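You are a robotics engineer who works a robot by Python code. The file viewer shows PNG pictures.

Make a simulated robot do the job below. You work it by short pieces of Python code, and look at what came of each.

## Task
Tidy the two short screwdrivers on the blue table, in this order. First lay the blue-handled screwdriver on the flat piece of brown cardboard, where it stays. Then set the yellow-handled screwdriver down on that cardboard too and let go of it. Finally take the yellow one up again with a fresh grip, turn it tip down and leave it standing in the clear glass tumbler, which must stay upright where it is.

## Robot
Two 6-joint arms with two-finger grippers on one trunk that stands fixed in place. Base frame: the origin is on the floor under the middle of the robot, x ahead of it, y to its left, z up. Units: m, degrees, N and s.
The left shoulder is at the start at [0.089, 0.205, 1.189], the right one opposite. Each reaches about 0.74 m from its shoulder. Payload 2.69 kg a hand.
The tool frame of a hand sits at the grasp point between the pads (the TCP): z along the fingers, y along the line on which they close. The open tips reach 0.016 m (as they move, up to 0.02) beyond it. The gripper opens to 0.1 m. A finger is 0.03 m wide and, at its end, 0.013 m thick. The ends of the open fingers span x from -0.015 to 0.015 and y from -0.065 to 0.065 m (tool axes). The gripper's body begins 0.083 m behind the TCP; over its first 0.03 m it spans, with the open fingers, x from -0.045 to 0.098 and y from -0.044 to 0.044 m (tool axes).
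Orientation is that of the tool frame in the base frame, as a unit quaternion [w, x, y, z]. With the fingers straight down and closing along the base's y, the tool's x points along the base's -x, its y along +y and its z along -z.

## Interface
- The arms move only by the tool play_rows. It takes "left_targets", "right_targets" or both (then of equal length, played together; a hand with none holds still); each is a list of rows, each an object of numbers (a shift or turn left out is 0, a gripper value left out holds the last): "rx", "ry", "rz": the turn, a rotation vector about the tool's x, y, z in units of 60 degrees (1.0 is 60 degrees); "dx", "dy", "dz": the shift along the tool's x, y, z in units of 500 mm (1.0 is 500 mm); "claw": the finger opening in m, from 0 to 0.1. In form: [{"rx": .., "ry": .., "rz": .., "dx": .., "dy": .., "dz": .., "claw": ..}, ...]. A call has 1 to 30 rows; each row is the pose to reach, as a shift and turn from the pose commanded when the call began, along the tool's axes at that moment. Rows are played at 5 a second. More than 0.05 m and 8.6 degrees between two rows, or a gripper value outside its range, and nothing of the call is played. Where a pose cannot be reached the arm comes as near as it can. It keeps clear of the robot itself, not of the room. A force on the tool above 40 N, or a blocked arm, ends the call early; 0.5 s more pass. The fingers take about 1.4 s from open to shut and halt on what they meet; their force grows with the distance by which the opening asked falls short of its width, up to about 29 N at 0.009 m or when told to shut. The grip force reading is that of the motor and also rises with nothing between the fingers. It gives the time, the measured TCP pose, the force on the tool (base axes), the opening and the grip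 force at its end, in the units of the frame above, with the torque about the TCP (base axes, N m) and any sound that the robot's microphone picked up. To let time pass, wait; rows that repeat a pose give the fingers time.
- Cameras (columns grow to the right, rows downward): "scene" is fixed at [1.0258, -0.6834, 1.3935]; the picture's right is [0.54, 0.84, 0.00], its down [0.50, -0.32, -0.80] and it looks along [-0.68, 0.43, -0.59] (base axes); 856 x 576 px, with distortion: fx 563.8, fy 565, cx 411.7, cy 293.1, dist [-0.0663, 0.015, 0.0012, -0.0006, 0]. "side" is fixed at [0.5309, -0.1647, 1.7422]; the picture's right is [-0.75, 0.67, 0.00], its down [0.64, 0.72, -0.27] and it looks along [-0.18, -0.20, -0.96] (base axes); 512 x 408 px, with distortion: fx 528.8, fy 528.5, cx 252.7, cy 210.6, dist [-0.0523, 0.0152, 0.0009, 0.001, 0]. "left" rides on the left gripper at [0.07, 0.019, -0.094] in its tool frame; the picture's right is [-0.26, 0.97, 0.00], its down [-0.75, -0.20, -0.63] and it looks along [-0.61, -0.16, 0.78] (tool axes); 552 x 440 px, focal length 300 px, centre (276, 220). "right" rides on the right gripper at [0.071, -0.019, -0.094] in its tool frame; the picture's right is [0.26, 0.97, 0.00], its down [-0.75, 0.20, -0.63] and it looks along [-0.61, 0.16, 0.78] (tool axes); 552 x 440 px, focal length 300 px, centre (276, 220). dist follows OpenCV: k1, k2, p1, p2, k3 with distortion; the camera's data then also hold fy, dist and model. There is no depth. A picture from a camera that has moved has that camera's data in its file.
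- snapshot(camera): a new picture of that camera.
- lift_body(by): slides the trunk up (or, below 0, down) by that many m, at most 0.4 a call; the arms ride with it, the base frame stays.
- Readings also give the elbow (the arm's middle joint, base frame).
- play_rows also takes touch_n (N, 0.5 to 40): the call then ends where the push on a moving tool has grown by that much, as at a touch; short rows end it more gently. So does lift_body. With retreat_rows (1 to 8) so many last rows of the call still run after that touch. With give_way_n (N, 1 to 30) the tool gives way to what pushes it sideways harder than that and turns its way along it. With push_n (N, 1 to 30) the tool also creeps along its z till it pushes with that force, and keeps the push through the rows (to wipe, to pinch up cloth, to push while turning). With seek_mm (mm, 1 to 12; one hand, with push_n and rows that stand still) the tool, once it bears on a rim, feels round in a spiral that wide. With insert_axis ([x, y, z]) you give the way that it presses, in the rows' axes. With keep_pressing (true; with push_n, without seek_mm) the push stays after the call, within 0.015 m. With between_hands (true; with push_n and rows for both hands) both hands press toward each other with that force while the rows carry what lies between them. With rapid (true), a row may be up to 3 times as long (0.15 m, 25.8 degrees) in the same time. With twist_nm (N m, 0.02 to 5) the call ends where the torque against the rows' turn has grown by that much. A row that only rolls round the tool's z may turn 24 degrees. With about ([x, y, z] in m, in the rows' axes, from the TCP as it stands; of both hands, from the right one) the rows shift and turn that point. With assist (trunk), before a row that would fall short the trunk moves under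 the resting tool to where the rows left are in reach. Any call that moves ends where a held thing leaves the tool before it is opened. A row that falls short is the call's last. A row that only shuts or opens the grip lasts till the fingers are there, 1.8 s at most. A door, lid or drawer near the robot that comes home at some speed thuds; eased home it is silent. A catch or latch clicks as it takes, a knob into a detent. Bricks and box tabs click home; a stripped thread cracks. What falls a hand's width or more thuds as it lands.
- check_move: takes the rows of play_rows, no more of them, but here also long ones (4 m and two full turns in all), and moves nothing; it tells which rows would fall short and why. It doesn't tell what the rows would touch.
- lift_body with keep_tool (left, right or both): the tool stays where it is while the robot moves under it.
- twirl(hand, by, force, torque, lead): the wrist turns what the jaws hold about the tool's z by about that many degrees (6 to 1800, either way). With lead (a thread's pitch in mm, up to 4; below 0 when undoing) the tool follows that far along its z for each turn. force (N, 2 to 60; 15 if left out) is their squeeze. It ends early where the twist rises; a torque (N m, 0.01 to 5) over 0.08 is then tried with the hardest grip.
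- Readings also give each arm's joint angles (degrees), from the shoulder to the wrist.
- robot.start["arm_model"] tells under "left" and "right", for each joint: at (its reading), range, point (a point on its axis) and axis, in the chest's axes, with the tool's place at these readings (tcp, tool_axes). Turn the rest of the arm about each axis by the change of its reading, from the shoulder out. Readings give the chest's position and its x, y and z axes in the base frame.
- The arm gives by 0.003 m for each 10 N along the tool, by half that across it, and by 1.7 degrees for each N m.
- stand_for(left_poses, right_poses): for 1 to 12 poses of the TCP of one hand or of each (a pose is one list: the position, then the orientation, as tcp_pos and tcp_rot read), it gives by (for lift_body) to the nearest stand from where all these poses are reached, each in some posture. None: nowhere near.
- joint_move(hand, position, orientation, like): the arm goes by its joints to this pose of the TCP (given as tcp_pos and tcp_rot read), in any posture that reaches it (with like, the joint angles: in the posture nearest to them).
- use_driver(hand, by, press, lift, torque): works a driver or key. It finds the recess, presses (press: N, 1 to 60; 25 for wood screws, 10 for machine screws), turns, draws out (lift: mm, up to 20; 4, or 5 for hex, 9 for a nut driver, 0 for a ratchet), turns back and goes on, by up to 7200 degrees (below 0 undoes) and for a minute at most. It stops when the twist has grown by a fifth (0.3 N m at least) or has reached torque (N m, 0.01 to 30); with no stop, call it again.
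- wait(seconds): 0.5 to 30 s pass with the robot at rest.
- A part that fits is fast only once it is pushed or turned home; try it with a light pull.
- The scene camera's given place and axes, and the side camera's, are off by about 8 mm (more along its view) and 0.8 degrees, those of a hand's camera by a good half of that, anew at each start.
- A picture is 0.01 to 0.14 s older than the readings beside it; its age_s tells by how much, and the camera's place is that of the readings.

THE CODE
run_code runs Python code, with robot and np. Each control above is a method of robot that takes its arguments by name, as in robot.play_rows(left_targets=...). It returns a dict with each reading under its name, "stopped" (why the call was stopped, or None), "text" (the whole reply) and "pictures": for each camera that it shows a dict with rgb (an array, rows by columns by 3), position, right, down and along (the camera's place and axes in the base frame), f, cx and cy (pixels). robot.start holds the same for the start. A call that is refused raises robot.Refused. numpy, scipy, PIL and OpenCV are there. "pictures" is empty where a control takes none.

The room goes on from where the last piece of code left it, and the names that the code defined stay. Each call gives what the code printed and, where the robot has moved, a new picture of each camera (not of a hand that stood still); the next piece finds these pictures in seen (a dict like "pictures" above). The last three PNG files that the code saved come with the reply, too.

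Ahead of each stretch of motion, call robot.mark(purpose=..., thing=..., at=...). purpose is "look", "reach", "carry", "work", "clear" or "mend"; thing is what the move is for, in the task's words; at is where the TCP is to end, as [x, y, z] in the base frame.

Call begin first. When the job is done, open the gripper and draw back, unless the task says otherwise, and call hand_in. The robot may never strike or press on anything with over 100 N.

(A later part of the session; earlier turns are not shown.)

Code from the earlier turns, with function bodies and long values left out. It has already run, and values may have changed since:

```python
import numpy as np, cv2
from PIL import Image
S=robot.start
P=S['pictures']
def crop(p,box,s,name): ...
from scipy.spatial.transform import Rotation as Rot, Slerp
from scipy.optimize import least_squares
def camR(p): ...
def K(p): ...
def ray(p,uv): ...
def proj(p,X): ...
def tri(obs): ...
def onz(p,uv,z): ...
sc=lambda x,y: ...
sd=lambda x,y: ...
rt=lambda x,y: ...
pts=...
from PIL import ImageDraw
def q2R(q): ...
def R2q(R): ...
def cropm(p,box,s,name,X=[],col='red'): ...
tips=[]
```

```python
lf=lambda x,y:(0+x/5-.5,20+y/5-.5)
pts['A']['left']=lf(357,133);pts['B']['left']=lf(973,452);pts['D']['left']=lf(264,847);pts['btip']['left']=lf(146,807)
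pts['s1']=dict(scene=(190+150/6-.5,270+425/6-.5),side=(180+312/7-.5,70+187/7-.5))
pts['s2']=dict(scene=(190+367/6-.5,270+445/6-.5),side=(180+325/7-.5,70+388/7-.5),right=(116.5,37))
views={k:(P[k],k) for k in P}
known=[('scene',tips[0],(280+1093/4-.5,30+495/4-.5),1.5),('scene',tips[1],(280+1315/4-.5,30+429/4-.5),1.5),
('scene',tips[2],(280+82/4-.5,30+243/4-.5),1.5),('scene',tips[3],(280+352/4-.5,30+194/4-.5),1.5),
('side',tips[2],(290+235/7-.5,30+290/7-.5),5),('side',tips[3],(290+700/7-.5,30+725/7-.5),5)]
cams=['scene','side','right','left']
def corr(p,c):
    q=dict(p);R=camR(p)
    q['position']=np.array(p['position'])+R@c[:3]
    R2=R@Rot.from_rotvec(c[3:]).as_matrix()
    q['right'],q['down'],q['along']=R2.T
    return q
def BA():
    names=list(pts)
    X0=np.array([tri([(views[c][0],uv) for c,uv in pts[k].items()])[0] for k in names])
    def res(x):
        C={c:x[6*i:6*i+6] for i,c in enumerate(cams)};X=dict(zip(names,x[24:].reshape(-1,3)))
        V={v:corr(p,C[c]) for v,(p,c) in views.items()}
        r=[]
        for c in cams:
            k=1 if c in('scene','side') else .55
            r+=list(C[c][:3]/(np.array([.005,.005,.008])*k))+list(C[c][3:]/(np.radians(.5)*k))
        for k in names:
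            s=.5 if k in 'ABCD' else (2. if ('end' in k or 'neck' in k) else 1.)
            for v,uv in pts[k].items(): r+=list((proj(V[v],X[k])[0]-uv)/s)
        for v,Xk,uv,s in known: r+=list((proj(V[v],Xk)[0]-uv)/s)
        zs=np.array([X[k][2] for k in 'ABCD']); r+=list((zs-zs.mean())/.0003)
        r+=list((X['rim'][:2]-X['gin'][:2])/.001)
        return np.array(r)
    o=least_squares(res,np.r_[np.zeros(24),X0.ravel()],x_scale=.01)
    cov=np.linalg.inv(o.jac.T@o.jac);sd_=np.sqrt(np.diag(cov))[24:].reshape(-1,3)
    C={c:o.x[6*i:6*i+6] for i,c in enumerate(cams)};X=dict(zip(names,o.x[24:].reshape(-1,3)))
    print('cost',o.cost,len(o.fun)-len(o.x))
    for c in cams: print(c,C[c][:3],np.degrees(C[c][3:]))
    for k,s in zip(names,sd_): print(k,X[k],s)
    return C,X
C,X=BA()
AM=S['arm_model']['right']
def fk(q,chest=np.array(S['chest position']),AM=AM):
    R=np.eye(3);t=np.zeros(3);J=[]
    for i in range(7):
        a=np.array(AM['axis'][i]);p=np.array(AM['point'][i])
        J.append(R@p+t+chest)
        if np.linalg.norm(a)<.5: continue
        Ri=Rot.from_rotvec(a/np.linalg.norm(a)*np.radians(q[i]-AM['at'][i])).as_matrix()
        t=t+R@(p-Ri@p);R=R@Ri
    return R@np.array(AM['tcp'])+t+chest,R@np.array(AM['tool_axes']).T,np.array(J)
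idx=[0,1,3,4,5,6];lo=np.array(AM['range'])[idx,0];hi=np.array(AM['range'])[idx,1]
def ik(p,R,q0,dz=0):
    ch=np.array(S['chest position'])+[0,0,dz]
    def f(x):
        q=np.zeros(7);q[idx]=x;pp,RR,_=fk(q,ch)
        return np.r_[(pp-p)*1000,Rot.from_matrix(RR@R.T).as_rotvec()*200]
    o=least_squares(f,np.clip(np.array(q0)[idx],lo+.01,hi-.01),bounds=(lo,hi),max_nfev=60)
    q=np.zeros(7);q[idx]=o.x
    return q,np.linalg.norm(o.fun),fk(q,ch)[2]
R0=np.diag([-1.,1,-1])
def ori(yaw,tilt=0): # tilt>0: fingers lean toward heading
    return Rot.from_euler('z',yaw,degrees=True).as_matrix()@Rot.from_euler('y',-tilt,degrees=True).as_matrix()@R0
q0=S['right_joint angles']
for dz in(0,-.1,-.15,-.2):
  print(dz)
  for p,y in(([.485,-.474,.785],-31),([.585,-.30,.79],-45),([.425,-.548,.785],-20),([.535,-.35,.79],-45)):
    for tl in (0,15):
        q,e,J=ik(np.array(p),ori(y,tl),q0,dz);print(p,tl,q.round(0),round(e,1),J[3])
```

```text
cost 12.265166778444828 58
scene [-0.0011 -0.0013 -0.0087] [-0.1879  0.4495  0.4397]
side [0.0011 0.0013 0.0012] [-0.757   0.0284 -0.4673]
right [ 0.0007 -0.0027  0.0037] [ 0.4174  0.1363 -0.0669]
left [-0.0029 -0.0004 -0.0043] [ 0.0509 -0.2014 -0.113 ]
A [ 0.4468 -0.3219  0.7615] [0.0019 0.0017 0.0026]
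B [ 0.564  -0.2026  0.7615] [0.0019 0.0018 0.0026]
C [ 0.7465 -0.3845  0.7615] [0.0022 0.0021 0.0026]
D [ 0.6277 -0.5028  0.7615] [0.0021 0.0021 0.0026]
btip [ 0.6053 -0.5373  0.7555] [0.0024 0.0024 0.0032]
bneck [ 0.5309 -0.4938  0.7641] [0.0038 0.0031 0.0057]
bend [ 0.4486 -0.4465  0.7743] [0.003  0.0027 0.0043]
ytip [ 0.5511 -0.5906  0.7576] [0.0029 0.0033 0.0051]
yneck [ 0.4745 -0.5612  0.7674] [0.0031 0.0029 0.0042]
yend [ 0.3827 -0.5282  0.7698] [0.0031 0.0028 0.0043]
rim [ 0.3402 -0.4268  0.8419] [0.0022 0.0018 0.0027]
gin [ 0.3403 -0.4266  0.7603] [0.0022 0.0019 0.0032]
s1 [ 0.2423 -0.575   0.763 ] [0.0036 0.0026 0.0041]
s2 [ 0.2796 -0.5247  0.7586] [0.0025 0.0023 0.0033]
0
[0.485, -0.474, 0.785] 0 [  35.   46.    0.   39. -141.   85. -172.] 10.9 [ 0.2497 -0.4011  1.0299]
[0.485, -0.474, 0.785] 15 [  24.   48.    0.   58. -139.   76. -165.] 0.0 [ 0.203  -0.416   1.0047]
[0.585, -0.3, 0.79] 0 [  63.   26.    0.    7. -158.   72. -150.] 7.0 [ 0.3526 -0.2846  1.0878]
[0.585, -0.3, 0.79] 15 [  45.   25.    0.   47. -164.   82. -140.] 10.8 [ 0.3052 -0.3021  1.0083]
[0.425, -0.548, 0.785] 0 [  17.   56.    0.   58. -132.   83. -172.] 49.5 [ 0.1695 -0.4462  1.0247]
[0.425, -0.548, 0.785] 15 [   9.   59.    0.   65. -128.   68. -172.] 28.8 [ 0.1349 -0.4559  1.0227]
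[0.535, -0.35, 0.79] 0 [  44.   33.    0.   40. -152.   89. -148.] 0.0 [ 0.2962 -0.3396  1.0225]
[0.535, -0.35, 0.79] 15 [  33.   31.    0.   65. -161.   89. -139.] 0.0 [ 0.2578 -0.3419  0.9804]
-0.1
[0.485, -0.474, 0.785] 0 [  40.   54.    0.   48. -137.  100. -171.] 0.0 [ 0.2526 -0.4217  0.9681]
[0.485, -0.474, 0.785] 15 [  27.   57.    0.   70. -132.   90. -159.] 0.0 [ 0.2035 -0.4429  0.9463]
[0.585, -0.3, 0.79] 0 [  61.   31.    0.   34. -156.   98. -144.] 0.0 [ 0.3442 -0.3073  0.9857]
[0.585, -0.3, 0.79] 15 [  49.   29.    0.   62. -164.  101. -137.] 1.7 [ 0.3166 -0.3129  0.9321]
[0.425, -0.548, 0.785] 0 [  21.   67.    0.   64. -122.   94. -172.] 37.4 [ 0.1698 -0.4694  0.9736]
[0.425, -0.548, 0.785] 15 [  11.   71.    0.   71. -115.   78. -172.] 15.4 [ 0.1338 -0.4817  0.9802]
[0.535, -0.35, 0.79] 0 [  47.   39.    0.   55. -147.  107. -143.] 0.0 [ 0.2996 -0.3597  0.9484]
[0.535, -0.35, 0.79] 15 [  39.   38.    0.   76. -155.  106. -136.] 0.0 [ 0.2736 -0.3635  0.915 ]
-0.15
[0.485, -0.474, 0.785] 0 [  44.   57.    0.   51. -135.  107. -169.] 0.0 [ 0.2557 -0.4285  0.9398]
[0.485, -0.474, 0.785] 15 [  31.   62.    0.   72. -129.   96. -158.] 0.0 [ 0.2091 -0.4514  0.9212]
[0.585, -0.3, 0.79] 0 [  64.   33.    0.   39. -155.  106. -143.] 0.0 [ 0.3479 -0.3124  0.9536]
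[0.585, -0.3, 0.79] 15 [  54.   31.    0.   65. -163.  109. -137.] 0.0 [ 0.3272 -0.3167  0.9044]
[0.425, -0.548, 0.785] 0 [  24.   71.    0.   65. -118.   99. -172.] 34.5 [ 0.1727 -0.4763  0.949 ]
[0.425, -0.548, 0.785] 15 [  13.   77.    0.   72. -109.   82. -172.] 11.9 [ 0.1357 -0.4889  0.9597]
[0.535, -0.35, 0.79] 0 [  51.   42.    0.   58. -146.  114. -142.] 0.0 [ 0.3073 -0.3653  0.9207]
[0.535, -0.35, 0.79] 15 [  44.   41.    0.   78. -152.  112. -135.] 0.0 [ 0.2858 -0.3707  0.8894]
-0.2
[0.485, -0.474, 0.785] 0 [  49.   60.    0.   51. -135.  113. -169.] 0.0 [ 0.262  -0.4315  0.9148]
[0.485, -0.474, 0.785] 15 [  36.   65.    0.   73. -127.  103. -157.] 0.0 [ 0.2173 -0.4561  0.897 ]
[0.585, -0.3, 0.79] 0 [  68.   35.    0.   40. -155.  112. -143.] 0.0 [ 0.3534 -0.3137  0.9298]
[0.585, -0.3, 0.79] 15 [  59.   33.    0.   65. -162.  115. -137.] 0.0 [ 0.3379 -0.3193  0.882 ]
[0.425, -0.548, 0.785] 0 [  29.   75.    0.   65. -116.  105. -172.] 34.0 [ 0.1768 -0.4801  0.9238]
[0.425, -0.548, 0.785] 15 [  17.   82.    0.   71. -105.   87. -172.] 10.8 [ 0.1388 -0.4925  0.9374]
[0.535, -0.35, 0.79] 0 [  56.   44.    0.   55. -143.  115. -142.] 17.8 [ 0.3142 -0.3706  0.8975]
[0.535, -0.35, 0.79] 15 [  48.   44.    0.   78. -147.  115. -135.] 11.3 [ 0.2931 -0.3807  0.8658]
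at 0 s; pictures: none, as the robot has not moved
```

```python
print('bottle',onz(P['scene'],(109,354),.756),onz(P['side'],(199,26),.756))
b=onz(P['scene'],(109,354),.756)
for z in(.9,.95,.97,1.0): print(z,proj(P['scene'],[b[0],b[1],z]))
print('table edge',[onz(P['side'],uv,.756) for uv in((298,10),(290,200),(281,400))])
Fz=np.diag([-1.,-1,1])
def track(poses,q,dz,n=8):
    Q=[];E=[];Js=[]
    for (p0,Ra),(p1,Rb) in zip(poses[:-1],poses[1:]):
        sl=Slerp([0,1],Rot.from_matrix([Ra,Rb]))
        for s in np.linspace(0,1,n+1)[1:]:
            q,e,J=ik(np.array(p0)*(1-s)+np.array(p1)*s,sl(s).as_matrix(),q,dz);Q.append(q);E.append(e);Js.append(J)
    return np.array(Q),np.array(E),np.array(Js)
dz=-.08
for br,flip,qs in(('A',0,[47,39,0,55,-147,107,-143]),('A',1,[47,39,0,55,-147,107,37]),('B',0,[47,39,0,55,33,-107,37])):
  for tl in(0,15):
    F=Fz if flip else np.eye(3)
    qa,e,_=ik(np.array([.52,-.34,.785]),ori(-45,tl)@F,qs,dz)
    for psi in(-135,-110,-90,-60,-30,0,20,45,70):
        Rf=ori(psi+180,tl-90)@F
        Q,E,Js=track([([.52,-.34,.85],ori(-45,tl)@F),([.34,-.427,1.01],Rf),([.34,-.427,.89],Rf)],qa,dz,6)
        print(br,flip,tl,psi,'err',E.max().round(0),'trav',np.abs(np.diff(np.vstack([qa,Q]),axis=0)).sum(0).round(0),Q[5].round(0),Q[-1].round(0),Js[-1][3].round(2),Js[-1][5].round(2))
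```

```text
68.  88.  84.  38.] [ -26.  147.    0.  140. -115.   85. -172.] [ -39.  147.    0.  133. -119.   67. -172.] [ 0.2  -0.38  1.27] [ 0.23 -0.33  1.04]
A 0 15 -90 err 162.0 trav [ 87. 111.   0.  67.  74.  84.  38.] [ -31.  147.    0.  144. -135.   86. -172.] [ -43.  147.    0.  141. -142.   73. -172.] [ 0.2  -0.39  1.27] [ 0.2  -0.34  1.03]
A 0 15 -60 err 128.0 trav [ 91. 111.   0.  64.  97. 114.  38.] [ -44.  147.    0.  144. -163.   91. -172.] [ -50.  147.    0.  144. -164.   79. -172.] [ 0.22 -0.39  1.25] [ 0.19 -0.36  1.01]
A 0 15 -30 err 52.0 trav [ 86. 152.   0.  64. 139. 152. 289.] [ -11.  134.    0.  144. -147.   71.  126.] [ -17.   96.    0.  144. -164.   78.   99.] [ 0.07 -0.5   1.11] [ 0.21 -0.34  1.  ]
A 0 15 0 err 76.0 trav [100. 111.   0.  91. 188. 181. 158.] [-47.  83.   0. 143. -45. -57. -68.] [-66. 102.   0. 115. -80. -52. -12.] [ 0.04 -0.49  1.15] [ 0.14 -0.43  0.94]
A 0 15 20 err 93.0 trav [106.  92.   0.  37. 233. 123. 128.] [ -63.  105.    0.  112.   66.   66. -172.] [ -55.   86.    0.  117.   56.   36. -172.] [-0.01 -0.49  1.09] [ 0.16 -0.52  0.92]
A 0 15 45 err 49.0 trav [114.  87.   0.  29. 217.  79. 106.] [ -46.  100.    0.   86.   23.   73. -129.] [ -39.   78.    0.   91.   -1.   55. -125.] [-0.01 -0.49  1.04] [ 0.2  -0.57  0.94]
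A 0 15 70 err 0.0 trav [ 83.  80.   0.  39. 177.  40.  45.] [ -22.   91.    0.   73.   -7.   89. -110.] [  -6.   67.    0.   57.  -35.   97. -110.] [ 0.08 -0.48  0.97] [ 0.27 -0.61  0.94]
A 1 0 -135 err 258.0 trav [155. 109.   0. 159. 108.  45.  98.] [-29. 147.   0. 102. -79.  98. -38.] [-43. 147.   0. 101. -74.  79. -31.] [ 0.2  -0.39  1.26] [ 0.35 -0.38  1.07]
A 1 0 -110 err 222.0 trav [109. 122.   0. 189. 117.   9. 136.] [   2.  118.    0.  135. -123.  115.  -53.] [  -4.   78.    0.  130. -164.  115.  -75.] [ 0.09 -0.49  1.02] [ 0.28 -0.35  0.99]
A 1 0 -90 err 178.0 trav [103. 100.   0. 176.  95.   9. 127.] [   4.  109.    0.  144. -142.  115.  -65.] [  -4.   81.    0.  140. -164.  115.  -78.] [ 0.09 -0.5   1.04] [ 0.25 -0.32  1.  ]
A 1 0 -60 err 151.0 trav [ 95.  59.   0. 142.  51.  15. 136.] [   9.   89.    0.  144. -164.  115.  -91.] [  -3.   82.    0.  144. -164.  108.  -86.] [ 0.09 -0.5   1.04] [ 0.24 -0.31  1.01]
A 1 0 -30 err 67.0 trav [108. 103.   0.  97. 196. 233. 174.] [-64. 111.   0. 144. -45. -97. 140.] [-66.  96.   0. 131. -56. -67. 144.] [ 0.01 -0.49  1.13] [ 0.14 -0.38  0.97]
A 1 0 0 err 56.0 trav [122. 121.   0.  91. 267. 199. 165.] [-66. 119.   0. 144. 113.  95. -36.] [-52.  79.   0. 136. 105.  45. -45.] [-0.04 -0.48  1.06] [ 0.13 -0.43  0.89]
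A 1 0 20 err 58.0 trav [125. 103.   0.  70. 253. 138. 138.] [-66. 105.   0. 121.  75.  76.  -6.] [-49.  70.   0. 118.  47.  35.   8.] [-0.06 -0.47  1.03] [ 0.15 -0.5   0.89]
A 1 0 45 err 25.0 trav [133. 101.   0.  59. 236.  81. 108.] [-56. 101.   0.  96.  40.  77.  32.] [-28.  63.   0.  82.  -6.  66.  57.] [-0.01 -0.47  0.97] [ 0.2  -0.57  0.89]
A 1 0 70 err 4.0 trav [ 72.  59.   0.  51. 162.  42.  44.] [-13.  78.   0.  69.  -8.  95.  74.] [  0.  58.   0.  46. -31. 108.  68.] [ 0.1  -0.46  0.93] [ 0.27 -0.62  0.89]
A 1 15 -135 err 175.0 trav [ 90. 111.   0.  48.  88.  53.  91.] [-28. 147.   0.  99. -72.  92. -40.] [-43. 147.   0.  99. -68.  73. -34.] [ 0.2  -0.39  1.27] [ 0.35 -0.38  1.08]
A 1 15 -110 err 153.0 trav [ 45. 106.   0.  54.  76.  10. 108.] [   9.  112.    0.  129. -115.  115.  -53.] [   0.   83.    0.  127. -144.  115.  -61.] [ 0.1  -0.5   1.05] [ 0.28 -0.35  1.02]
A 1 15 -90 err 136.0 trav [ 46. 102.   0.  61.  72.  10. 125.] [  12.  106.    0.  138. -128.  115.  -64.] [  -2.   74.    0.  137. -164.  115.  -79.] [ 0.09 -0.49  1.01] [ 0.26 -0.32  0.99]
A 1 15 -60 err 106.0 trav [ 45.  80.   0.  64.  41.  13. 139.] [  16.   95.    0.  144. -142.  115.  -83.] [  -1.   75.    0.  144. -164.  113.  -91.] [ 0.1  -0.49  1.01] [ 0.24 -0.3   1.  ]
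A 1 15 -30 err 70.0 trav [104. 139.   0.  84. 157. 206. 263.] [-52.  97.   0. 144. -37. -79. 126.] [-66. 107.   0. 138. -37. -72. 143.] [ 0.06 -0.49  1.16] [ 0.17 -0.36  0.99]
A 1 15 0 err 76.0 trav [100. 111.   0.  92. 188. 181. 158.] [-47.  82.   0. 143. -45. -57. 111.] [-66. 102.   0. 115. -80. -52. 168.] [ 0.04 -0.49  1.15] [ 0.14 -0.43  0.94]
A 1 15 20 err 93.0 trav [101.  77.   0.  44. 238. 109. 148.] [-63. 105.   0. 113.  67.  66.   7.] [-66. 103.   0. 124.  82.  51. -12.] [ 0.05 -0.49  1.15] [ 0.16 -0.5   0.92]
A 1 15 45 err 49.0 trav [114.  87.   0.  29. 217.  79. 106.] [-46. 100.   0.  86.  23.  73.  51.] [-39.  78.   0.  91.  -1.  55.  55.] [-0.01 -0.49  1.04] [ 0.2  -0.57  0.94]
A 1 15 70 err 0.0 trav [ 83.  80.   0.  39. 177.  40.  45.] [-22.  91.   0.  73.  -7.  89.  70.] [ -6.  67.   0.  57. -35.  97.  70.] [ 0.08 -0.48  0.97] [ 0.27 -0.61  0.94]
B 0 0 -135 err 136.0 trav [ 69.  17.   0.  73.  92.  12. 139.] [  66.   27.    0.    2.  -59. -115.  -70.] [  53.   18.    0.    2.  -50. -115.  -53.] [ 0.33 -0.26  0.95] [ 0.54 -0.33  0.85]
B 0 0 -110 err 151.0 trav [ 72.  17.   0.  73.  92.  13. 138.] [  65.   22.    0.    2.  -65. -115.  -69.] [  50.   13.    0.    2.  -63. -115.  -51.] [ 0.32 -0.24  0.93] [ 0.52 -0.28  0.81]
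B 0 0 -90 err 136.0 trav [115.  21.   0. 203. 111.  23. 216.] [  19.   10.    0.  117.  -84.  -99. -134.] [   4.    3.    0.  101.  -87.  -92. -105.] [ 0.12 -0.23  0.8 ] [ 0.34 -0.22  0.89]
B 0 0 -60 err 88.0 trav [133.  30.   0. 233. 135.  60. 234.] [   4.    9.    0.  141.  -61.  -80. -145.] [ -15.    3.    0.  120.  -76.  -59. -108.] [ 0.02 -0.23  0.8 ] [ 0.24 -0.25  0.89]
B 0 0 -30 err 83.0 trav [143. 245.   0.  87. 245. 283. 253.] [-63. 147.   0. 144. 159. 115. 164.] [-35.  55.   0. 144. 135.  61.  88.] [-0.05 -0.44  0.95] [ 0.17 -0.33  0.88]
B 0 0 0 err 61.0 trav [127. 154.   0.  85. 228. 259. 173.] [-66. 119.   0. 144. 113.  95. 144.] [-52.  79.   0. 136. 105.  45. 135.] [-0.04 -0.48  1.06] [ 0.13 -0.43  0.89]
B 0 0 20 err 157.0 trav [ 84. 103.   0.  92. 140. 121. 108.] [  3.  88.   0.  63. 164. -77.  98.] [-15.  74.   0.  83. 164. -48.  82.] [ 0.05 -0.49  1.  ] [ 0.25 -0.56  0.88]
B 0 0 45 err 99.0 trav [ 75.  98.   0.  69. 140.  90.  90.] [  9.  84.   0.  54. 164. -97.  94.] [ -6.  71.   0.  62. 164. -85.  77.] [ 0.08 -0.49  0.99] [ 0.25 -0.61  0.87]
B 0 0 70 err 44.0 trav [ 61.  78.   0.  66. 140.  45.  68.] [  14.   81.    0.   53.  164. -110.   95.] [  -2.   72.    0.   60.  163. -100.   80.] [ 0.09 -0.49  1.  ] [ 0.27 -0.62  0.89]
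B 0 15 -135 err 136.0 trav [ 72.  20.   0.  86.  68.   6. 135.] [  71.   28.    0.    2.  -47. -115.  -69.] [  59.   19.    0.    2.  -39. -115.  -53.] [ 0.35 -0.26  0.98] [ 0.55 -0.34  0.89]
B 0 15 -110 err 156.0 trav [ 74.  18.   0.  86.  61.  10. 142.] [  72.   23.    0.    2.  -52. -115.  -74.] [  56.   14.    0.    2.  -50. -115.  -56.] [ 0.34 -0.23  0.96] [ 0.55 -0.29  0.86]
B 0 15 -90 err 193.0 trav [117.  22.   0. 211.  81.  18. 211.] [  72.   20.    0.    2.  -55. -115.  -78.] [   9.    4.    0.  110.  -74. -101. -117.] [ 0.15 -0.23  0.81] [ 0.34 -0.23  0.94]
B 0 15 -60 err 66.0 trav [ 54.  37.   0.  76.  90.  44. 230.] [  18.   16.    0.  144.  -52. -108. -156.] [  -8.    2.    0.  131.  -57.  -74. -131.] [ 0.06 -0.22  0.8 ] [ 0.24 -0.26  0.94]
B 0 15 -30 err 110.0 trav [150. 168.   0.  56. 190. 204. 122.] [  32.    7.    0.  144.  -53. -115.  172.] [-29. -23.   0. 144. -25. -34. 172.] [-0.02 -0.09  0.84] [ 0.16 -0.24  0.91]
B 0 15 0 err 87.0 trav [100. 123.   0.  72. 200. 232. 197.] [-64. 127.   0. 144. 127.  92. 147.] [-66. 116.   0. 141. 123.  70. 145.] [ 0.11 -0.48  1.17] [ 0.14 -0.42  0.93]
B 0 15 20 err 141.0 trav [123. 129.   0. 116. 247. 233. 199.] [ -6. 101.   0.  78. 164. -61. 110.] [-66. 103.   0. 124.  82.  51. 168.] [ 0.05 -0.49  1.15] [ 0.16 -0.5   0.92]
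B 0 15 45 err 87.0 trav [ 80. 127.   0.  71. 157. 116. 124.] [  0.  95.   0.  68. 164. -85.  99.] [-15.  83.   0.  78. 164. -68.  82.] [ 0.06 -0.5   1.05] [ 0.25 -0.6   0.93]
B 0 15 70 err 31.0 trav [ 56.  96.   0.  65. 162.  60.  83.] [  5.  92.   0.  67. 164. -99.  94.] [ -8.  81.   0.  72. 160. -88.  81.] [ 0.08 -0.5   1.04] [ 0.27 -0.61  0.94]
at 0 s; pictures: none, as the robot has not moved
```

```python
V={k:corr(P[k],C[k]) for k in P}
b=onz(V['scene'],(109,354),.756)
print('bottle',b,onz(V['side'],(199,26),.756))
for z in(.9,.95,.97,1.0): print(z,proj(V['scene'],[b[0],b[1],z]))
print('table edge',[onz(V['side'],uv,.756) for uv in((298,10),(290,200),(281,400))])
rng=np.random.default_rng(0)
def allik(p,R,dz,n=10):
    out=[]
    for i in range(n):
        q=np.zeros(7);q[idx]=rng.uniform(lo,hi)*.8
        q,e,J=ik(np.array(p),R,q,dz)
        if e<.5 and not any(np.abs(q-o[0]).max()<3 for o in out): out.append((q,J))
    return out
for dz in(-.05,.05):
 for tl in(0,20):
  for psi in(-110,-90,-70,-45,0,30,50,70,90):
    s=''
    for z in(1.0,):
        for q,J in allik([.34,-.427,z],ori(psi+180,tl-90),dz): s+=' '+str(q[idx].round().astype(int).tolist())
    print(dz,tl,psi,s)
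```

```text
bottle [ 0.1686 -0.7375  0.756 ] [ 0.1726 -0.74    0.756 ]
0.9 [[ 79.4439 285.2175]]
0.95 [[ 67.9779 258.1257]]
0.97 [[ 63.1984 246.7661]]
1.0 [[ 55.8112 229.1325]]
table edge [array([-0.0137, -0.6295,  0.756 ]), array([ 0.2882, -0.3254,  0.756 ]), array([ 0.5481, -0.064 ,  0.756 ])]
-0.05 0 -110  [21, 11, 123, 78, 112, 32]
-0.05 0 -90  [13, 7, 113, -85, -96, -125] [10, 10, 141, 94, 99, 30]
-0.05 0 -70  [1, 4, 128, -74, -77, -131]
-0.05 0 -45  [-15, 15, 142, -49, -63, -132]
-0.05 0 0 
-0.05 0 30 
-0.05 0 50  [-44, 88, 93, 21, 69, -136]
-0.05 0 70  [-8, 70, 63, -17, 98, -106]
-0.05 0 90 
-0.05 20 -110 
-0.05 20 -90 
-0.05 20 -70  [16, 11, 136, -58, -108, -148]
-0.05 20 -45 
-0.05 20 0 
-0.05 20 30 
-0.05 20 50 
-0.05 20 70  [-17, 85, 71, -19, 89, -108] [-64, 118, 80, 26, 88, -145]
-0.05 20 90  [13, 83, 66, 151, -112, 92]
0.05 0 -110  [13, 7, 110, 84, 113, 55] [16, 8, 80, -84, -113, -96]
0.05 0 -90  [0, 3, 126, 93, 92, 54] [3, 3, 97, -87, -91, -100]
0.05 0 -70  [-10, 1, 111, -84, -68, -102] [-13, 9, 138, 110, 78, 54]
0.05 0 -45  [-27, 34, 144, 132, 68, 69] [-26, 12, 120, -73, -44, -97]
0.05 0 0  [-44, 68, 106, -113, -36, -4] [-48, 69, 133, 101, 37, 134]
0.05 0 30  [-36, 80, 89, -155, -54, 45] [-37, 59, 97, 6, 46, -137]
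0.05 0 50  [-20, 59, 70, -15, 77, -119]
0.05 0 70  [3, 56, 40, -35, 111, -116] [1, 69, 56, 159, -102, 78]
0.05 0 90 
0.05 20 -110 
0.05 20 -90  [9, 4, 110, -69, -103, -115]
0.05 20 -70  [-2, 2, 124, -61, -85, -127]
0.05 20 -45  [-17, 11, 138, -37, -69, -135]
0.05 20 0  [-60, 96, 115, -81, -39, -15]
0.05 20 30 
0.05 20 50  [-31, 74, 83, -17, 61, -115]
0.05 20 70  [-6, 66, 58, -40, 95, -111] [-8, 81, 75, 154, -84, 81]
0.05 20 90  [14, 70, 59, 135, -114, 83]
at 0 s; pictures: none, as the robot has not moved
```

```python
print('headings',np.degrees(np.arctan2(*(X['btip']-X['bend'])[1::-1])),np.degrees(np.arctan2(*(X['ytip']-X['yend'])[1::-1])))
lo_=lo.copy();lo[5]=-220;lo[3]=-200
for dz in(-.06,-.10,-.14):
  for nm,p,y,tls in(('blue',[.492,-.471,.778],-30,(0,8)),('bplace',[.591,-.296,.785],-42,(0,8)),('yel',[.43,-.545,.778],-20,(10,15,20,25)),('yplace',[.542,-.346,.785],-42,(0,10,20))):
    print(dz,nm,[(tl,ik(np.array(p),ori(y,tl),q0,dz)[0][idx].round().astype(int).tolist()) for tl in tls])
lo[:]=lo_
for dz in(-.06,-.10,-.14):
  for tl,psi in((0,70),(15,70),(15,80),(25,80),(25,90)):
    qa,e,_=ik(np.array([.542,-.346,.785]),ori(-42,0),[47,39,0,55,-147,107,-143],dz)
    Rf=ori(psi+180,tl-90)
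    Q,E,Js=track([([.52,-.35,.84],ori(-42,0)),([.34,-.427,1.0],Rf),([.34,-.427,.89],Rf)],qa,dz,6)
    print(dz,tl,psi,E.max().round(),Q[5].round(),Q[-1].round(),Js[-1][5].round(2))
```

```text
headings -30.081263979428773 -20.350889293939154
-0.06 blue [(0, [40, 50, 39, -140, 92, -175]), (8, [32, 51, 54, -137, 89, -168])]
-0.06 bplace [(0, [65, 28, 15, -158, 84, -151]), (8, [53, 27, 42, -162, 91, -144])]
-0.06 yel [(10, [19, 62, 54, -121, 80, -186]), (15, [14, 64, 60, -118, 74, -183]), (20, [9, 65, 65, -116, 68, -180]), (25, [5, 66, 69, -115, 61, -177])]
-0.06 yplace [(0, [47, 36, 47, -150, 99, -148]), (10, [40, 35, 64, -155, 98, -143]), (20, [34, 33, 76, -161, 96, -139])]
-0.1 blue [(0, [41, 52, 45, -139, 99, -173]), (8, [34, 54, 58, -135, 95, -166])]
-0.1 bplace [(0, [63, 30, 28, -157, 95, -148]), (8, [55, 29, 48, -160, 99, -143])]
-0.1 yel [(10, [20, 67, 58, -118, 85, -183]), (15, [15, 69, 64, -115, 79, -180]), (20, [10, 70, 69, -112, 72, -177]), (25, [5, 72, 73, -111, 64, -174])]
-0.1 yplace [(0, [49, 38, 52, -149, 105, -147]), (10, [42, 37, 67, -153, 105, -141]), (20, [37, 36, 80, -159, 103, -138])]
-0.14 blue [(0, [44, 55, 48, -137, 104, -171]), (8, [36, 57, 61, -133, 100, -165])]
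-0.14 bplace [(0, [65, 32, 34, -157, 102, -147]), (8, [58, 31, 51, -159, 105, -142])]
-0.14 yel [(10, [22, 71, 60, -115, 90, -182]), (15, [16, 73, 66, -112, 83, -178]), (20, [11, 75, 71, -108, 75, -175]), (25, [5, 78, 75, -106, 67, -172])]
-0.14 yplace [(0, [51, 40, 55, -147, 111, -145]), (10, [46, 39, 70, -151, 110, -141]), (20, [41, 38, 82, -156, 108, -137])]
-0.06 0 70 0.0 [  -9.   72.    0.   65.  -15.   97. -106.] [   3.   56.    0.   40.  -35.  111. -116.] [ 0.27 -0.62  0.89]
-0.06 15 70 0.0 [ -16.   83.    0.   70.  -17.   91. -107.] [  -4.   64.    0.   54.  -39.   99. -112.] [ 0.27 -0.61  0.94]
-0.06 15 80 6.0 [   3.   75.    0.   56.  -32.  109. -102.] [   8.   61.    0.   39.  -51.  115. -117.] [ 0.31 -0.62  0.94]
-0.06 25 80 3.0 [   0.   81.    0.   61.  -36.  105. -102.] [   4.   66.    0.   50.  -53.  107. -113.] [ 0.31 -0.61  0.98]
-0.06 25 90 16.0 [  10.   76.    0.   56.  -44.  115. -103.] [  10.   64.    0.   46.  -60.  115. -118.] [ 0.33 -0.61  0.98]
-0.1 0 70 8.0 [ -14.   80.    0.   70.   -6.   94. -106.] [  -2.   61.    0.   51.  -28.  105. -110.] [ 0.27 -0.62  0.89]
-0.1 15 70 9.0 [ -27.   95.    0.   74.   -2.   89. -113.] [  -8.   70.    0.   61.  -32.   96. -109.] [ 0.27 -0.61  0.94]
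-0.1 15 80 16.0 [  2.  80.   0.  59. -27. 108. -98.] [   6.   66.    0.   47.  -44.  112. -110.] [ 0.31 -0.62  0.94]
-0.1 25 80 15.0 [  0.  86.   0.  62. -30. 105. -99.] [   2.   71.    0.   56.  -46.  106. -108.] [ 0.31 -0.61  0.98]
-0.1 25 90 25.0 [ 11.  81.   0.  58. -39. 115. -99.] [   9.   69.    0.   50.  -54.  115. -112.] [ 0.33 -0.61  0.98]
-0.14 0 70 23.0 [ -22.   90.    0.   75.    6.   93. -110.] [  -6.   67.    0.   60.  -20.  100. -107.] [ 0.27 -0.62  0.89]
-0.14 15 70 23.0 [ -28.  101.    0.   72.    4.   94. -113.] [ -12.   77.    0.   66.  -24.   93. -107.] [ 0.27 -0.61  0.94]
-0.14 15 80 28.0 [  3.  85.   0.  60. -22. 108. -95.] [   4.   71.    0.   53.  -37.  110. -105.] [ 0.31 -0.62  0.94]
-0.14 25 80 28.0 [  2.  90.   0.  62. -26. 107. -96.] [   1.   76.    0.   59.  -40.  105. -104.] [ 0.31 -0.61  0.98]
-0.14 25 90 35.0 [ 12.  85.   0.  59. -34. 115. -95.] [   9.   73.    0.   54.  -49.  115. -107.] [ 0.33 -0.61  0.98]
at 0 s; pictures: none, as the robot has not moved
```

```python
cur=dict(p=np.array(S['right_tcp_pos']),R=q2R(S['right_tcp_rot']),w=.1)
def G(yaw,tilt=0): return ori(yaw,tilt)@Fz
def mkrows(poses):
    rows=[]
    for p,R,w in poses:
        d=cur['R'].T@(np.array(p)-cur['p'])/.5
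        r=np.degrees(Rot.from_matrix(cur['R'].T@R).as_rotvec())/60
        row=dict(dx=float(d[0]),dy=float(d[1]),dz=float(d[2]),rx=float(r[0]),ry=float(r[1]),rz=float(r[2]))
        if w is not None: row['claw']=float(w)
        rows.append(row)
    return rows
def ease(n,a=.25):
    t=(np.arange(n)+.5)/n;v=np.minimum(1,np.minimum(t,1-t)/a);s=np.cumsum(v);return s/s[-1]
def bez(ctrl,s):
    c=[np.array(x,float) for x in ctrl]
    while len(c)>1: c=[a*(1-s)+b*s for a,b in zip(c[:-1],c[1:])]
    return c[0]
def path(ctrl,R1,n,w=None,rs=(0,1),a=.25,p0=None,Ra=None):
    p0=cur['p'] if p0 is None else p0;Ra=cur['R'] if Ra is None else Ra
    u=np.linspace(0,1,200);pp=np.array([bez([p0]+list(ctrl),s) for s in u])
    L=np.r_[0,np.cumsum(np.linalg.norm(np.diff(pp,axis=0),axis=1)+1e-12)];L/=L[-1]
    sl=Slerp([0,1],Rot.from_matrix([Ra,R1]))
    return [(bez([p0]+list(ctrl),np.interp(s,L,u)),sl(float(np.clip((s-rs[0])/(rs[1]-rs[0]),0,1))).as_matrix(),w) for s in ease(n,a)]
def steps(poses):
    ps=[(cur['p'],cur['R'],None)]+poses
    return max(np.linalg.norm(a[0]-b[0]) for a,b in zip(ps[:-1],ps[1:])),max(np.degrees(Rot.from_matrix(a[1].T@b[1]).magnitude()) for a,b in zip(ps[:-1],ps[1:]))
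def sim(poses,q,dz,every=2):
    for i,(p,R,w) in enumerate(poses):
        q,e,J=ik(p,R,q,dz)
        if i%every==0 or e>1 or i==len(poses)-1: print(i,p.round(3),q[idx].round().astype(int),round(e,1))
    return q
def show(r):
    print({k:r[k] for k in r if k.startswith('right') or k in('t','stopped','chest position')})
    for l in r['text'].splitlines():
        if not l.startswith(('left_','right_','t:','chest','trunk')): print(l)
def play(poses,**kw):
    global last
    r=robot.play_rows(right_targets=mkrows(poses),**kw);last=r;show(r)
    pm,Rm=np.array(r['right_tcp_pos']),q2R(r['right_tcp_rot'])
    if r['stopped'] or np.linalg.norm(pm-poses[-1][0])>.004: cur.update(p=pm,R=Rm);print('cur<-measured')
    else: cur.update(p=np.array(poses[-1][0]),R=poses[-1][1])
    return r
pz=path([[.42,-.43,.98],[.492,-.471,.87]],G(-30,4),23,w=.056,a=.17,p0=cur['p']-[0,0,.07])
sim(pz,q0,-.07)
pz2=[(p+[0,0,.07],R,w) for p,R,w in pz]
print(steps(pz2));print(robot.check_move(right_targets=mkrows(pz2))['text'])
```

```text
0 [ 0.232 -0.305  1.09 ] [  41  102  122  -54  114 -132] 0.0
2 [ 0.247 -0.315  1.081] [  38  102  120  -58  113 -145] 0.0
4 [ 0.275 -0.334  1.063] [  34   98  115  -66  115 -165] 1.8
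5 [ 0.29  -0.344  1.054] [  34   95  115  -70  115 -172] 10.7
6 [ 0.305 -0.353  1.044] [  34   92  118  -74  115 -172] 36.2
7 [ 0.32  -0.363  1.034] [  35   89  122  -77  115 -172] 62.6
8 [ 0.334 -0.372  1.024] [  35   86  125  -81  115 -172] 89.6
9 [ 0.349 -0.382  1.013] [  35   85  129  -84  115 -172] 116.8
10 [ 0.363 -0.391  1.002] [  34   83  133  -87  115 -172] 144.3
11 [ 0.377 -0.4    0.991] [  34   82  137  -90  115 -172] 172.0
12 [ 0.391 -0.409  0.98 ] [  33   82  142  -93  115 -172] 199.7
13 [ 0.405 -0.418  0.968] [  33   81  144  -94  115 -172] 227.6
14 [ 0.418 -0.426  0.956] [  33   80  144  -95  115 -172] 256.5
15 [ 0.431 -0.435  0.943] [  32   79  144  -96  115 -172] 286.2
16 [ 0.444 -0.443  0.93 ] [  32   79  144  -97  115 -172] 316.4
17 [ 0.457 -0.45   0.916] [  32   78  144  -98  115 -172] 347.0
18 [ 0.469 -0.458  0.901] [  32   77  144  -99  115 -172] 377.8
19 [ 0.479 -0.464  0.888] [  31   76  144 -100  115 -172] 405.5
20 [ 0.487 -0.468  0.878] [  31   76  144 -100  115 -172] 425.3
21 [ 0.491 -0.47   0.872] [  31   76  144 -100  115 -172] 437.2
22 [ 0.492 -0.471  0.87 ] [  31   76  144 -100  115 -172] 441.2
(np.float64(0.020158552068076166), np.float64(7.851856304802923))
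right hand would fall short: row 6, 7, 8, 9, 10, 11, 12, 13, 14, 15, 16, 17, 18, 19, 20, 21, 22, 23 (row 6: joint 5, 6 at its end (1 is at the shoulder); short by 0.01 m and 4.0 degrees; another posture of the arm reaches the last pose; with assist the robot looks for a place from which the rows are in reach)
at 0 s; pictures: scene, side
```

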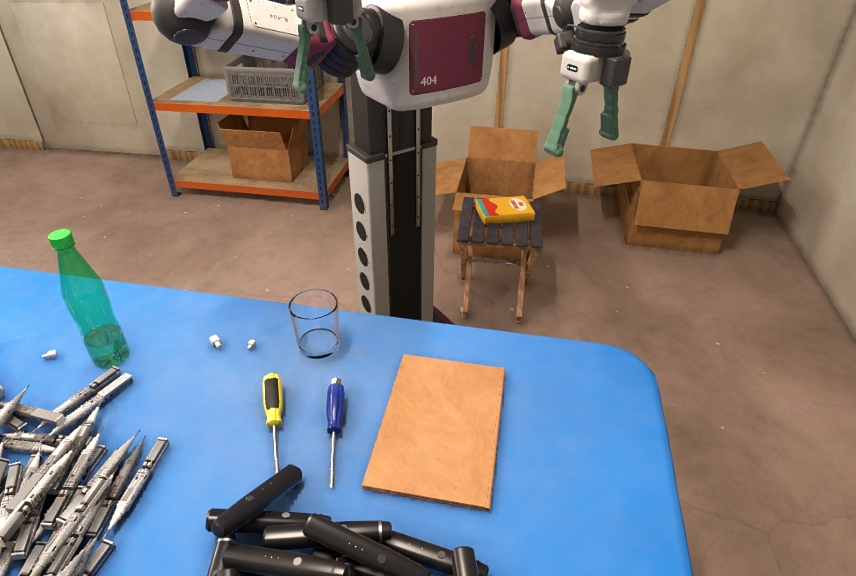

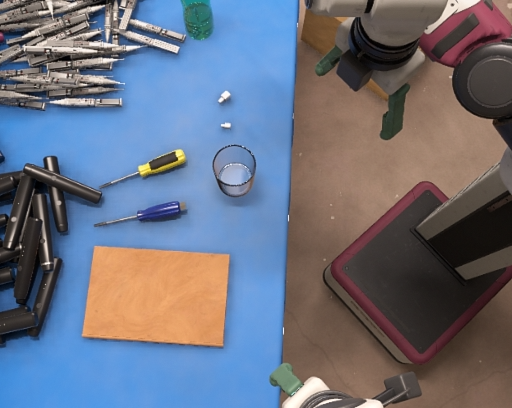

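```python
def mkrows(poses):
    rows=[];prev=np.zeros(3)
    for p,R,w in poses:
        d=cur['R'].T@(np.array(p)-cur['p'])/.5
        v=Rot.from_matrix(cur['R'].T@R).as_rotvec();n=np.linalg.norm(v)
        if n>1e-6:
            v2=v-2*np.pi*v/n
            if np.linalg.norm(v2-prev)<np.linalg.norm(v-prev): v=v2
        prev=v;r=np.degrees(v)/60
        row=dict(dx=float(d[0]),dy=float(d[1]),dz=float(d[2]),rx=float(r[0]),ry=float(r[1]),rz=float(r[2]))
        if w is not None: row['claw']=float(w)
        rows.append(row)
    return rows
def way_in(p0):
    pz=path([[.45,-.45,.97],[.490,-.470,.855]],G(-30,4),28,w=.056,a=.1,p0=p0)
    return [(p,ori(-210*s,-4*s),w) for (p,R,w),s in zip(pz,ease(28,.1))]
pz=way_in(cur['p']-[0,0,.07])
print(np.abs(pz[-1][1]-G(-30,4)).max())
sim(pz,q0,-.07,4)
pz2=[(p+[0,0,.07],R,w) for p,R,w in pz]
print(steps(pz2));print(robot.check_move(right_targets=mkrows(pz2))['text'])
```

```text
2.7755575615628914e-16
0 [ 0.232 -0.305  1.09 ] [  41  103  122  -54  113 -131] 0.0
4 [ 0.272 -0.332  1.066] [  24  111  115  -60  103 -119] 0.0
8 [ 0.319 -0.363  1.037] [   0  125  105  -55   82 -105] 0.0
12 [ 0.364 -0.392  1.005] [-21 134  94 -44  68 -87] 0.0
16 [ 0.408 -0.42   0.969] [-39 142  84 -28  57 -69] 0.0
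19 [ 0.438 -0.439  0.938] [-51 147  77 -16  52 -54] 3.1
20 [ 0.447 -0.445  0.927] [-54 147  76 -13  49 -48] 9.2
21 [ 0.456 -0.451  0.916] [-56 147  75 -10  47 -43] 15.7
22 [ 0.465 -0.456  0.904] [-58 147  75  -7  44 -37] 22.6
23 [ 0.473 -0.461  0.891] [-61 147  76  -4  41 -32] 29.8
24 [ 0.48  -0.465  0.878] [-63 147  76  -1  37 -27] 37.3
25 [ 0.486 -0.468  0.865] [-64 147  77   2  34 -22] 44.3
26 [ 0.489 -0.47   0.858] [-65 147  78   4  32 -20] 48.6
27 [ 0.49  -0.47   0.855] [-65 147  78   4  32 -19] 50.0
(np.float64(0.015733147241740148), np.float64(8.330119959473823))
right hand would fall short: row 20, 21, 22, 23, 24, 25, 26, 27, 28 (row 20: joint 2 at its end (1 is at the shoulder); short by 0.007 m and 3.0 degrees; another posture of the arm reaches the last pose; with assist the robot looks for a place from which the rows are in reach)
at 0 s; pictures: scene, side
```

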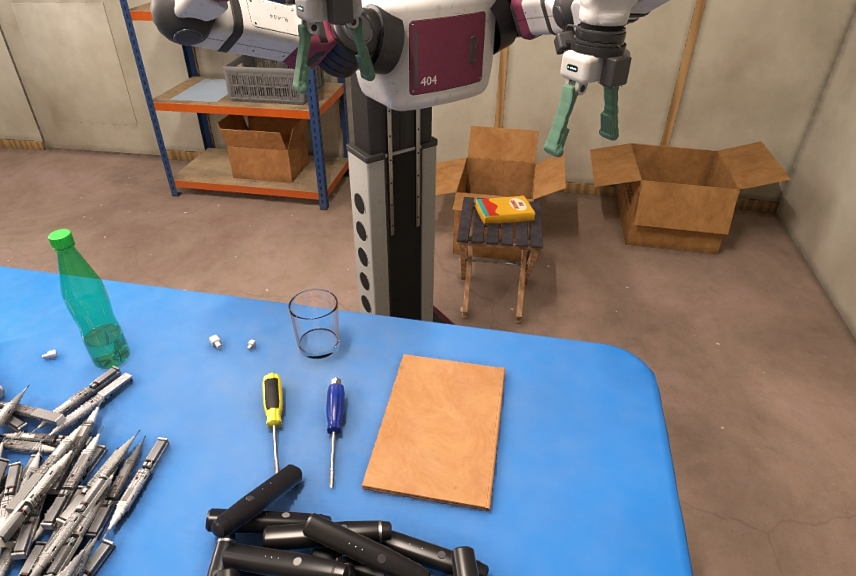

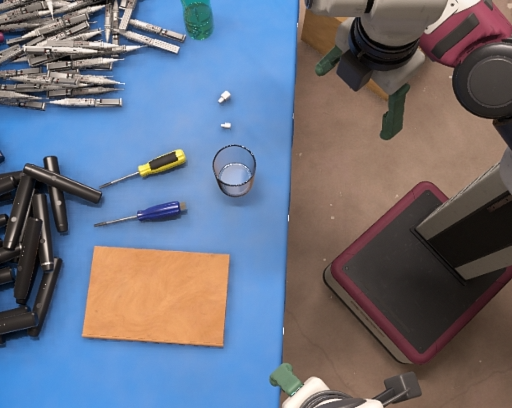

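```python
def detJ(q):
    q=np.array(q,float);J=[]
    for i in(0,1,3):
        d=q.copy();d[i]+=.01;J.append((fk(d)[2][5]-fk(q)[2][5])/np.radians(.01))
    return np.linalg.det(J)*100
qt,e,_=ik(np.array([.490,-.470,.86]),G(-30,4),[40,55,0,55,-135,100,10],-.07);print(qt,e)
ch=np.array(S['chest position'])+[0,0,-.07]
for s in np.linspace(0,1,9):
    q=np.array(q0)*(1-s)+qt*s;p,R,J=fk(q,ch);print(round(s,2),p.round(3),R[:,2].round(2),J[3].round(2),round(detJ(q),2))
for q in([20,67,0,58,-118,85,0],[-16,83,0,70,-17,91,70],[-9,72,0,65,-15,97,70],[-4,64,0,54,-39,99,70]): print(q,detJ(q))
```

```text
[  40.3751   57.0743    0.       56.3647 -134.0833  104.2222   12.8816] 3.634306983043533e-13
0.0 [ 0.23  -0.304  1.09 ] [ 0. -0. -1.] [ 0.12 -0.48  1.19] 0.08
0.12 [ 0.286 -0.315  1.09 ] [ 0.12  0.07 -0.99] [ 0.14 -0.49  1.16] -0.1
0.25 [ 0.339 -0.334  1.085] [ 0.22  0.11 -0.97] [ 0.16 -0.49  1.14] -0.33
0.38 [ 0.387 -0.357  1.073] [ 0.29  0.12 -0.95] [ 0.17 -0.48  1.12] -0.62
0.5 [ 0.428 -0.385  1.05 ] [ 0.32  0.1  -0.94] [ 0.19 -0.48  1.1 ] -0.96
0.62 [ 0.461 -0.413  1.017] [ 0.32  0.08 -0.95] [ 0.21 -0.47  1.07] -1.31
0.75 [ 0.483 -0.438  0.972] [ 0.27  0.04 -0.96] [ 0.22 -0.46  1.05] -1.63
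0.88 [ 0.493 -0.458  0.919] [ 0.18  0.   -0.98] [ 0.23 -0.45  1.03] -1.89
1.0 [ 0.49 -0.47  0.86] [ 0.06 -0.03 -1.  ] [ 0.25 -0.43  1.01] -2.02
[20, 67, 0, 58, -118, 85, 0] -1.7470872048813886
[-16, 83, 0, 70, -17, 91, 70] -0.7887167285140165
[-9, 72, 0, 65, -15, 97, 70] -1.205862573156106
[-4, 64, 0, 54, -39, 99, 70] -1.4936720368193661
at 0 s; pictures: none, as the robot has not moved
```

```python
robot.mark(purpose='reach',thing='blue-handled screwdriver',at=[.492,-.471,.778])
r=robot.lift_body(by=-.07);show(r)
tp=np.array([.490,-.470,.86]);tR=G(-30,4)
r=robot.joint_move(hand='right',position=tp.tolist(),orientation=R2q(tR),like=qt.tolist());show(r);last=r
cur.update(p=tp,R=tR)
print(np.degrees(Rot.from_matrix(q2R(r['right_tcp_rot'])@tR.T).as_rotvec()))
```

```text
{'stopped': None, 't': 1.4, 'right_tcp_pos': [0.2289, -0.3034, 1.0934], 'right_tcp_rot': [0.0, 0.0, 1.0, 0.001], 'right_wrist_force': [0.2, 0.1, -0.6], 'right_ft_torque': [0.0, -0.03, 0.03], 'right_gripper_width': 0.0997, 'right_grip_force': 0.0, 'right_joint angles': [41.6, 102.7, 0.0, 122.7, -53.5, 113.9, -131.1], 'right_elbow': [0.12, -0.484, 1.1886], 'chest position': [-0.0008, -0.0001, 1.0965]}
{'stopped': None, 't': 4.5, 'right_tcp_pos': [0.4902, -0.4696, 0.8605], 'right_tcp_rot': [0.009, 0.965, -0.261, 0.035], 'right_wrist_force': [0.0, 0.3, 0.4], 'right_ft_torque': [0.0, -0.01, -0.02], 'right_gripper_width': 0.0997, 'right_grip_force': 0.1, 'right_joint angles': [40.3, 57.0, 0.0, 56.4, -134.1, 104.0, 13.2], 'right_elbow': [0.2457, -0.4293, 1.0117], 'chest position': [-0.0006, -0.0002, 1.0964]}
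[-0.0259 -0.1473 -0.2672]
at 4 s; pictures: scene, right, left, side
```

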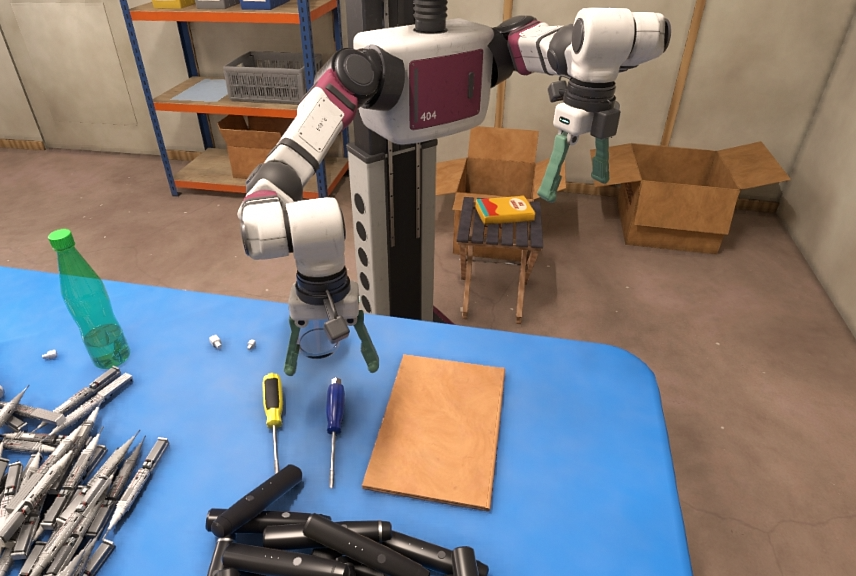

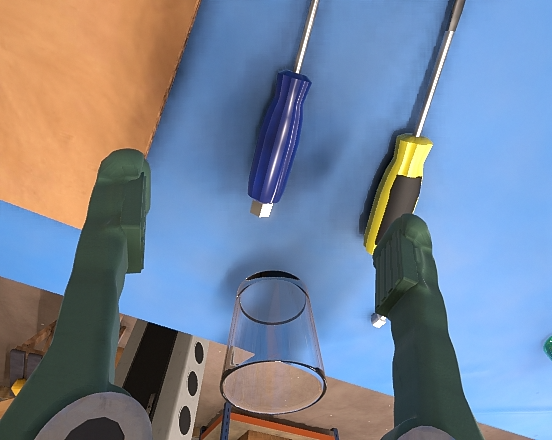

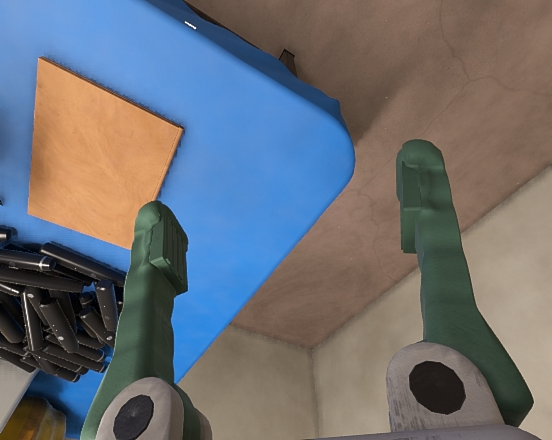

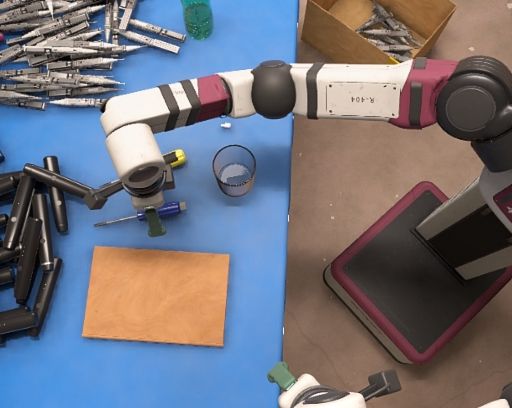

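```python
P1=dict(seen)
v=corr(P1['right'],C['right'])
allX=[X[k] for k in X]
cropm(v,(220,0,480,260),4,'a.png',allX)
cropm(v,(200,250,410,430),5,'b.png',allX)
Rm=q2R(last['right_tcp_rot']);tm=np.array(last['right_tcp_pos'])
tips1=[tm+Rm@np.array([0,s*0.0565,0.016]) for s in(-1,1)]
cropm(corr(P1['scene'],C['scene']),(250,310,400,450),7,'c.png',allX+tips1)
```

```text
at 4 s; pictures: a.png, b.png, c.png
```

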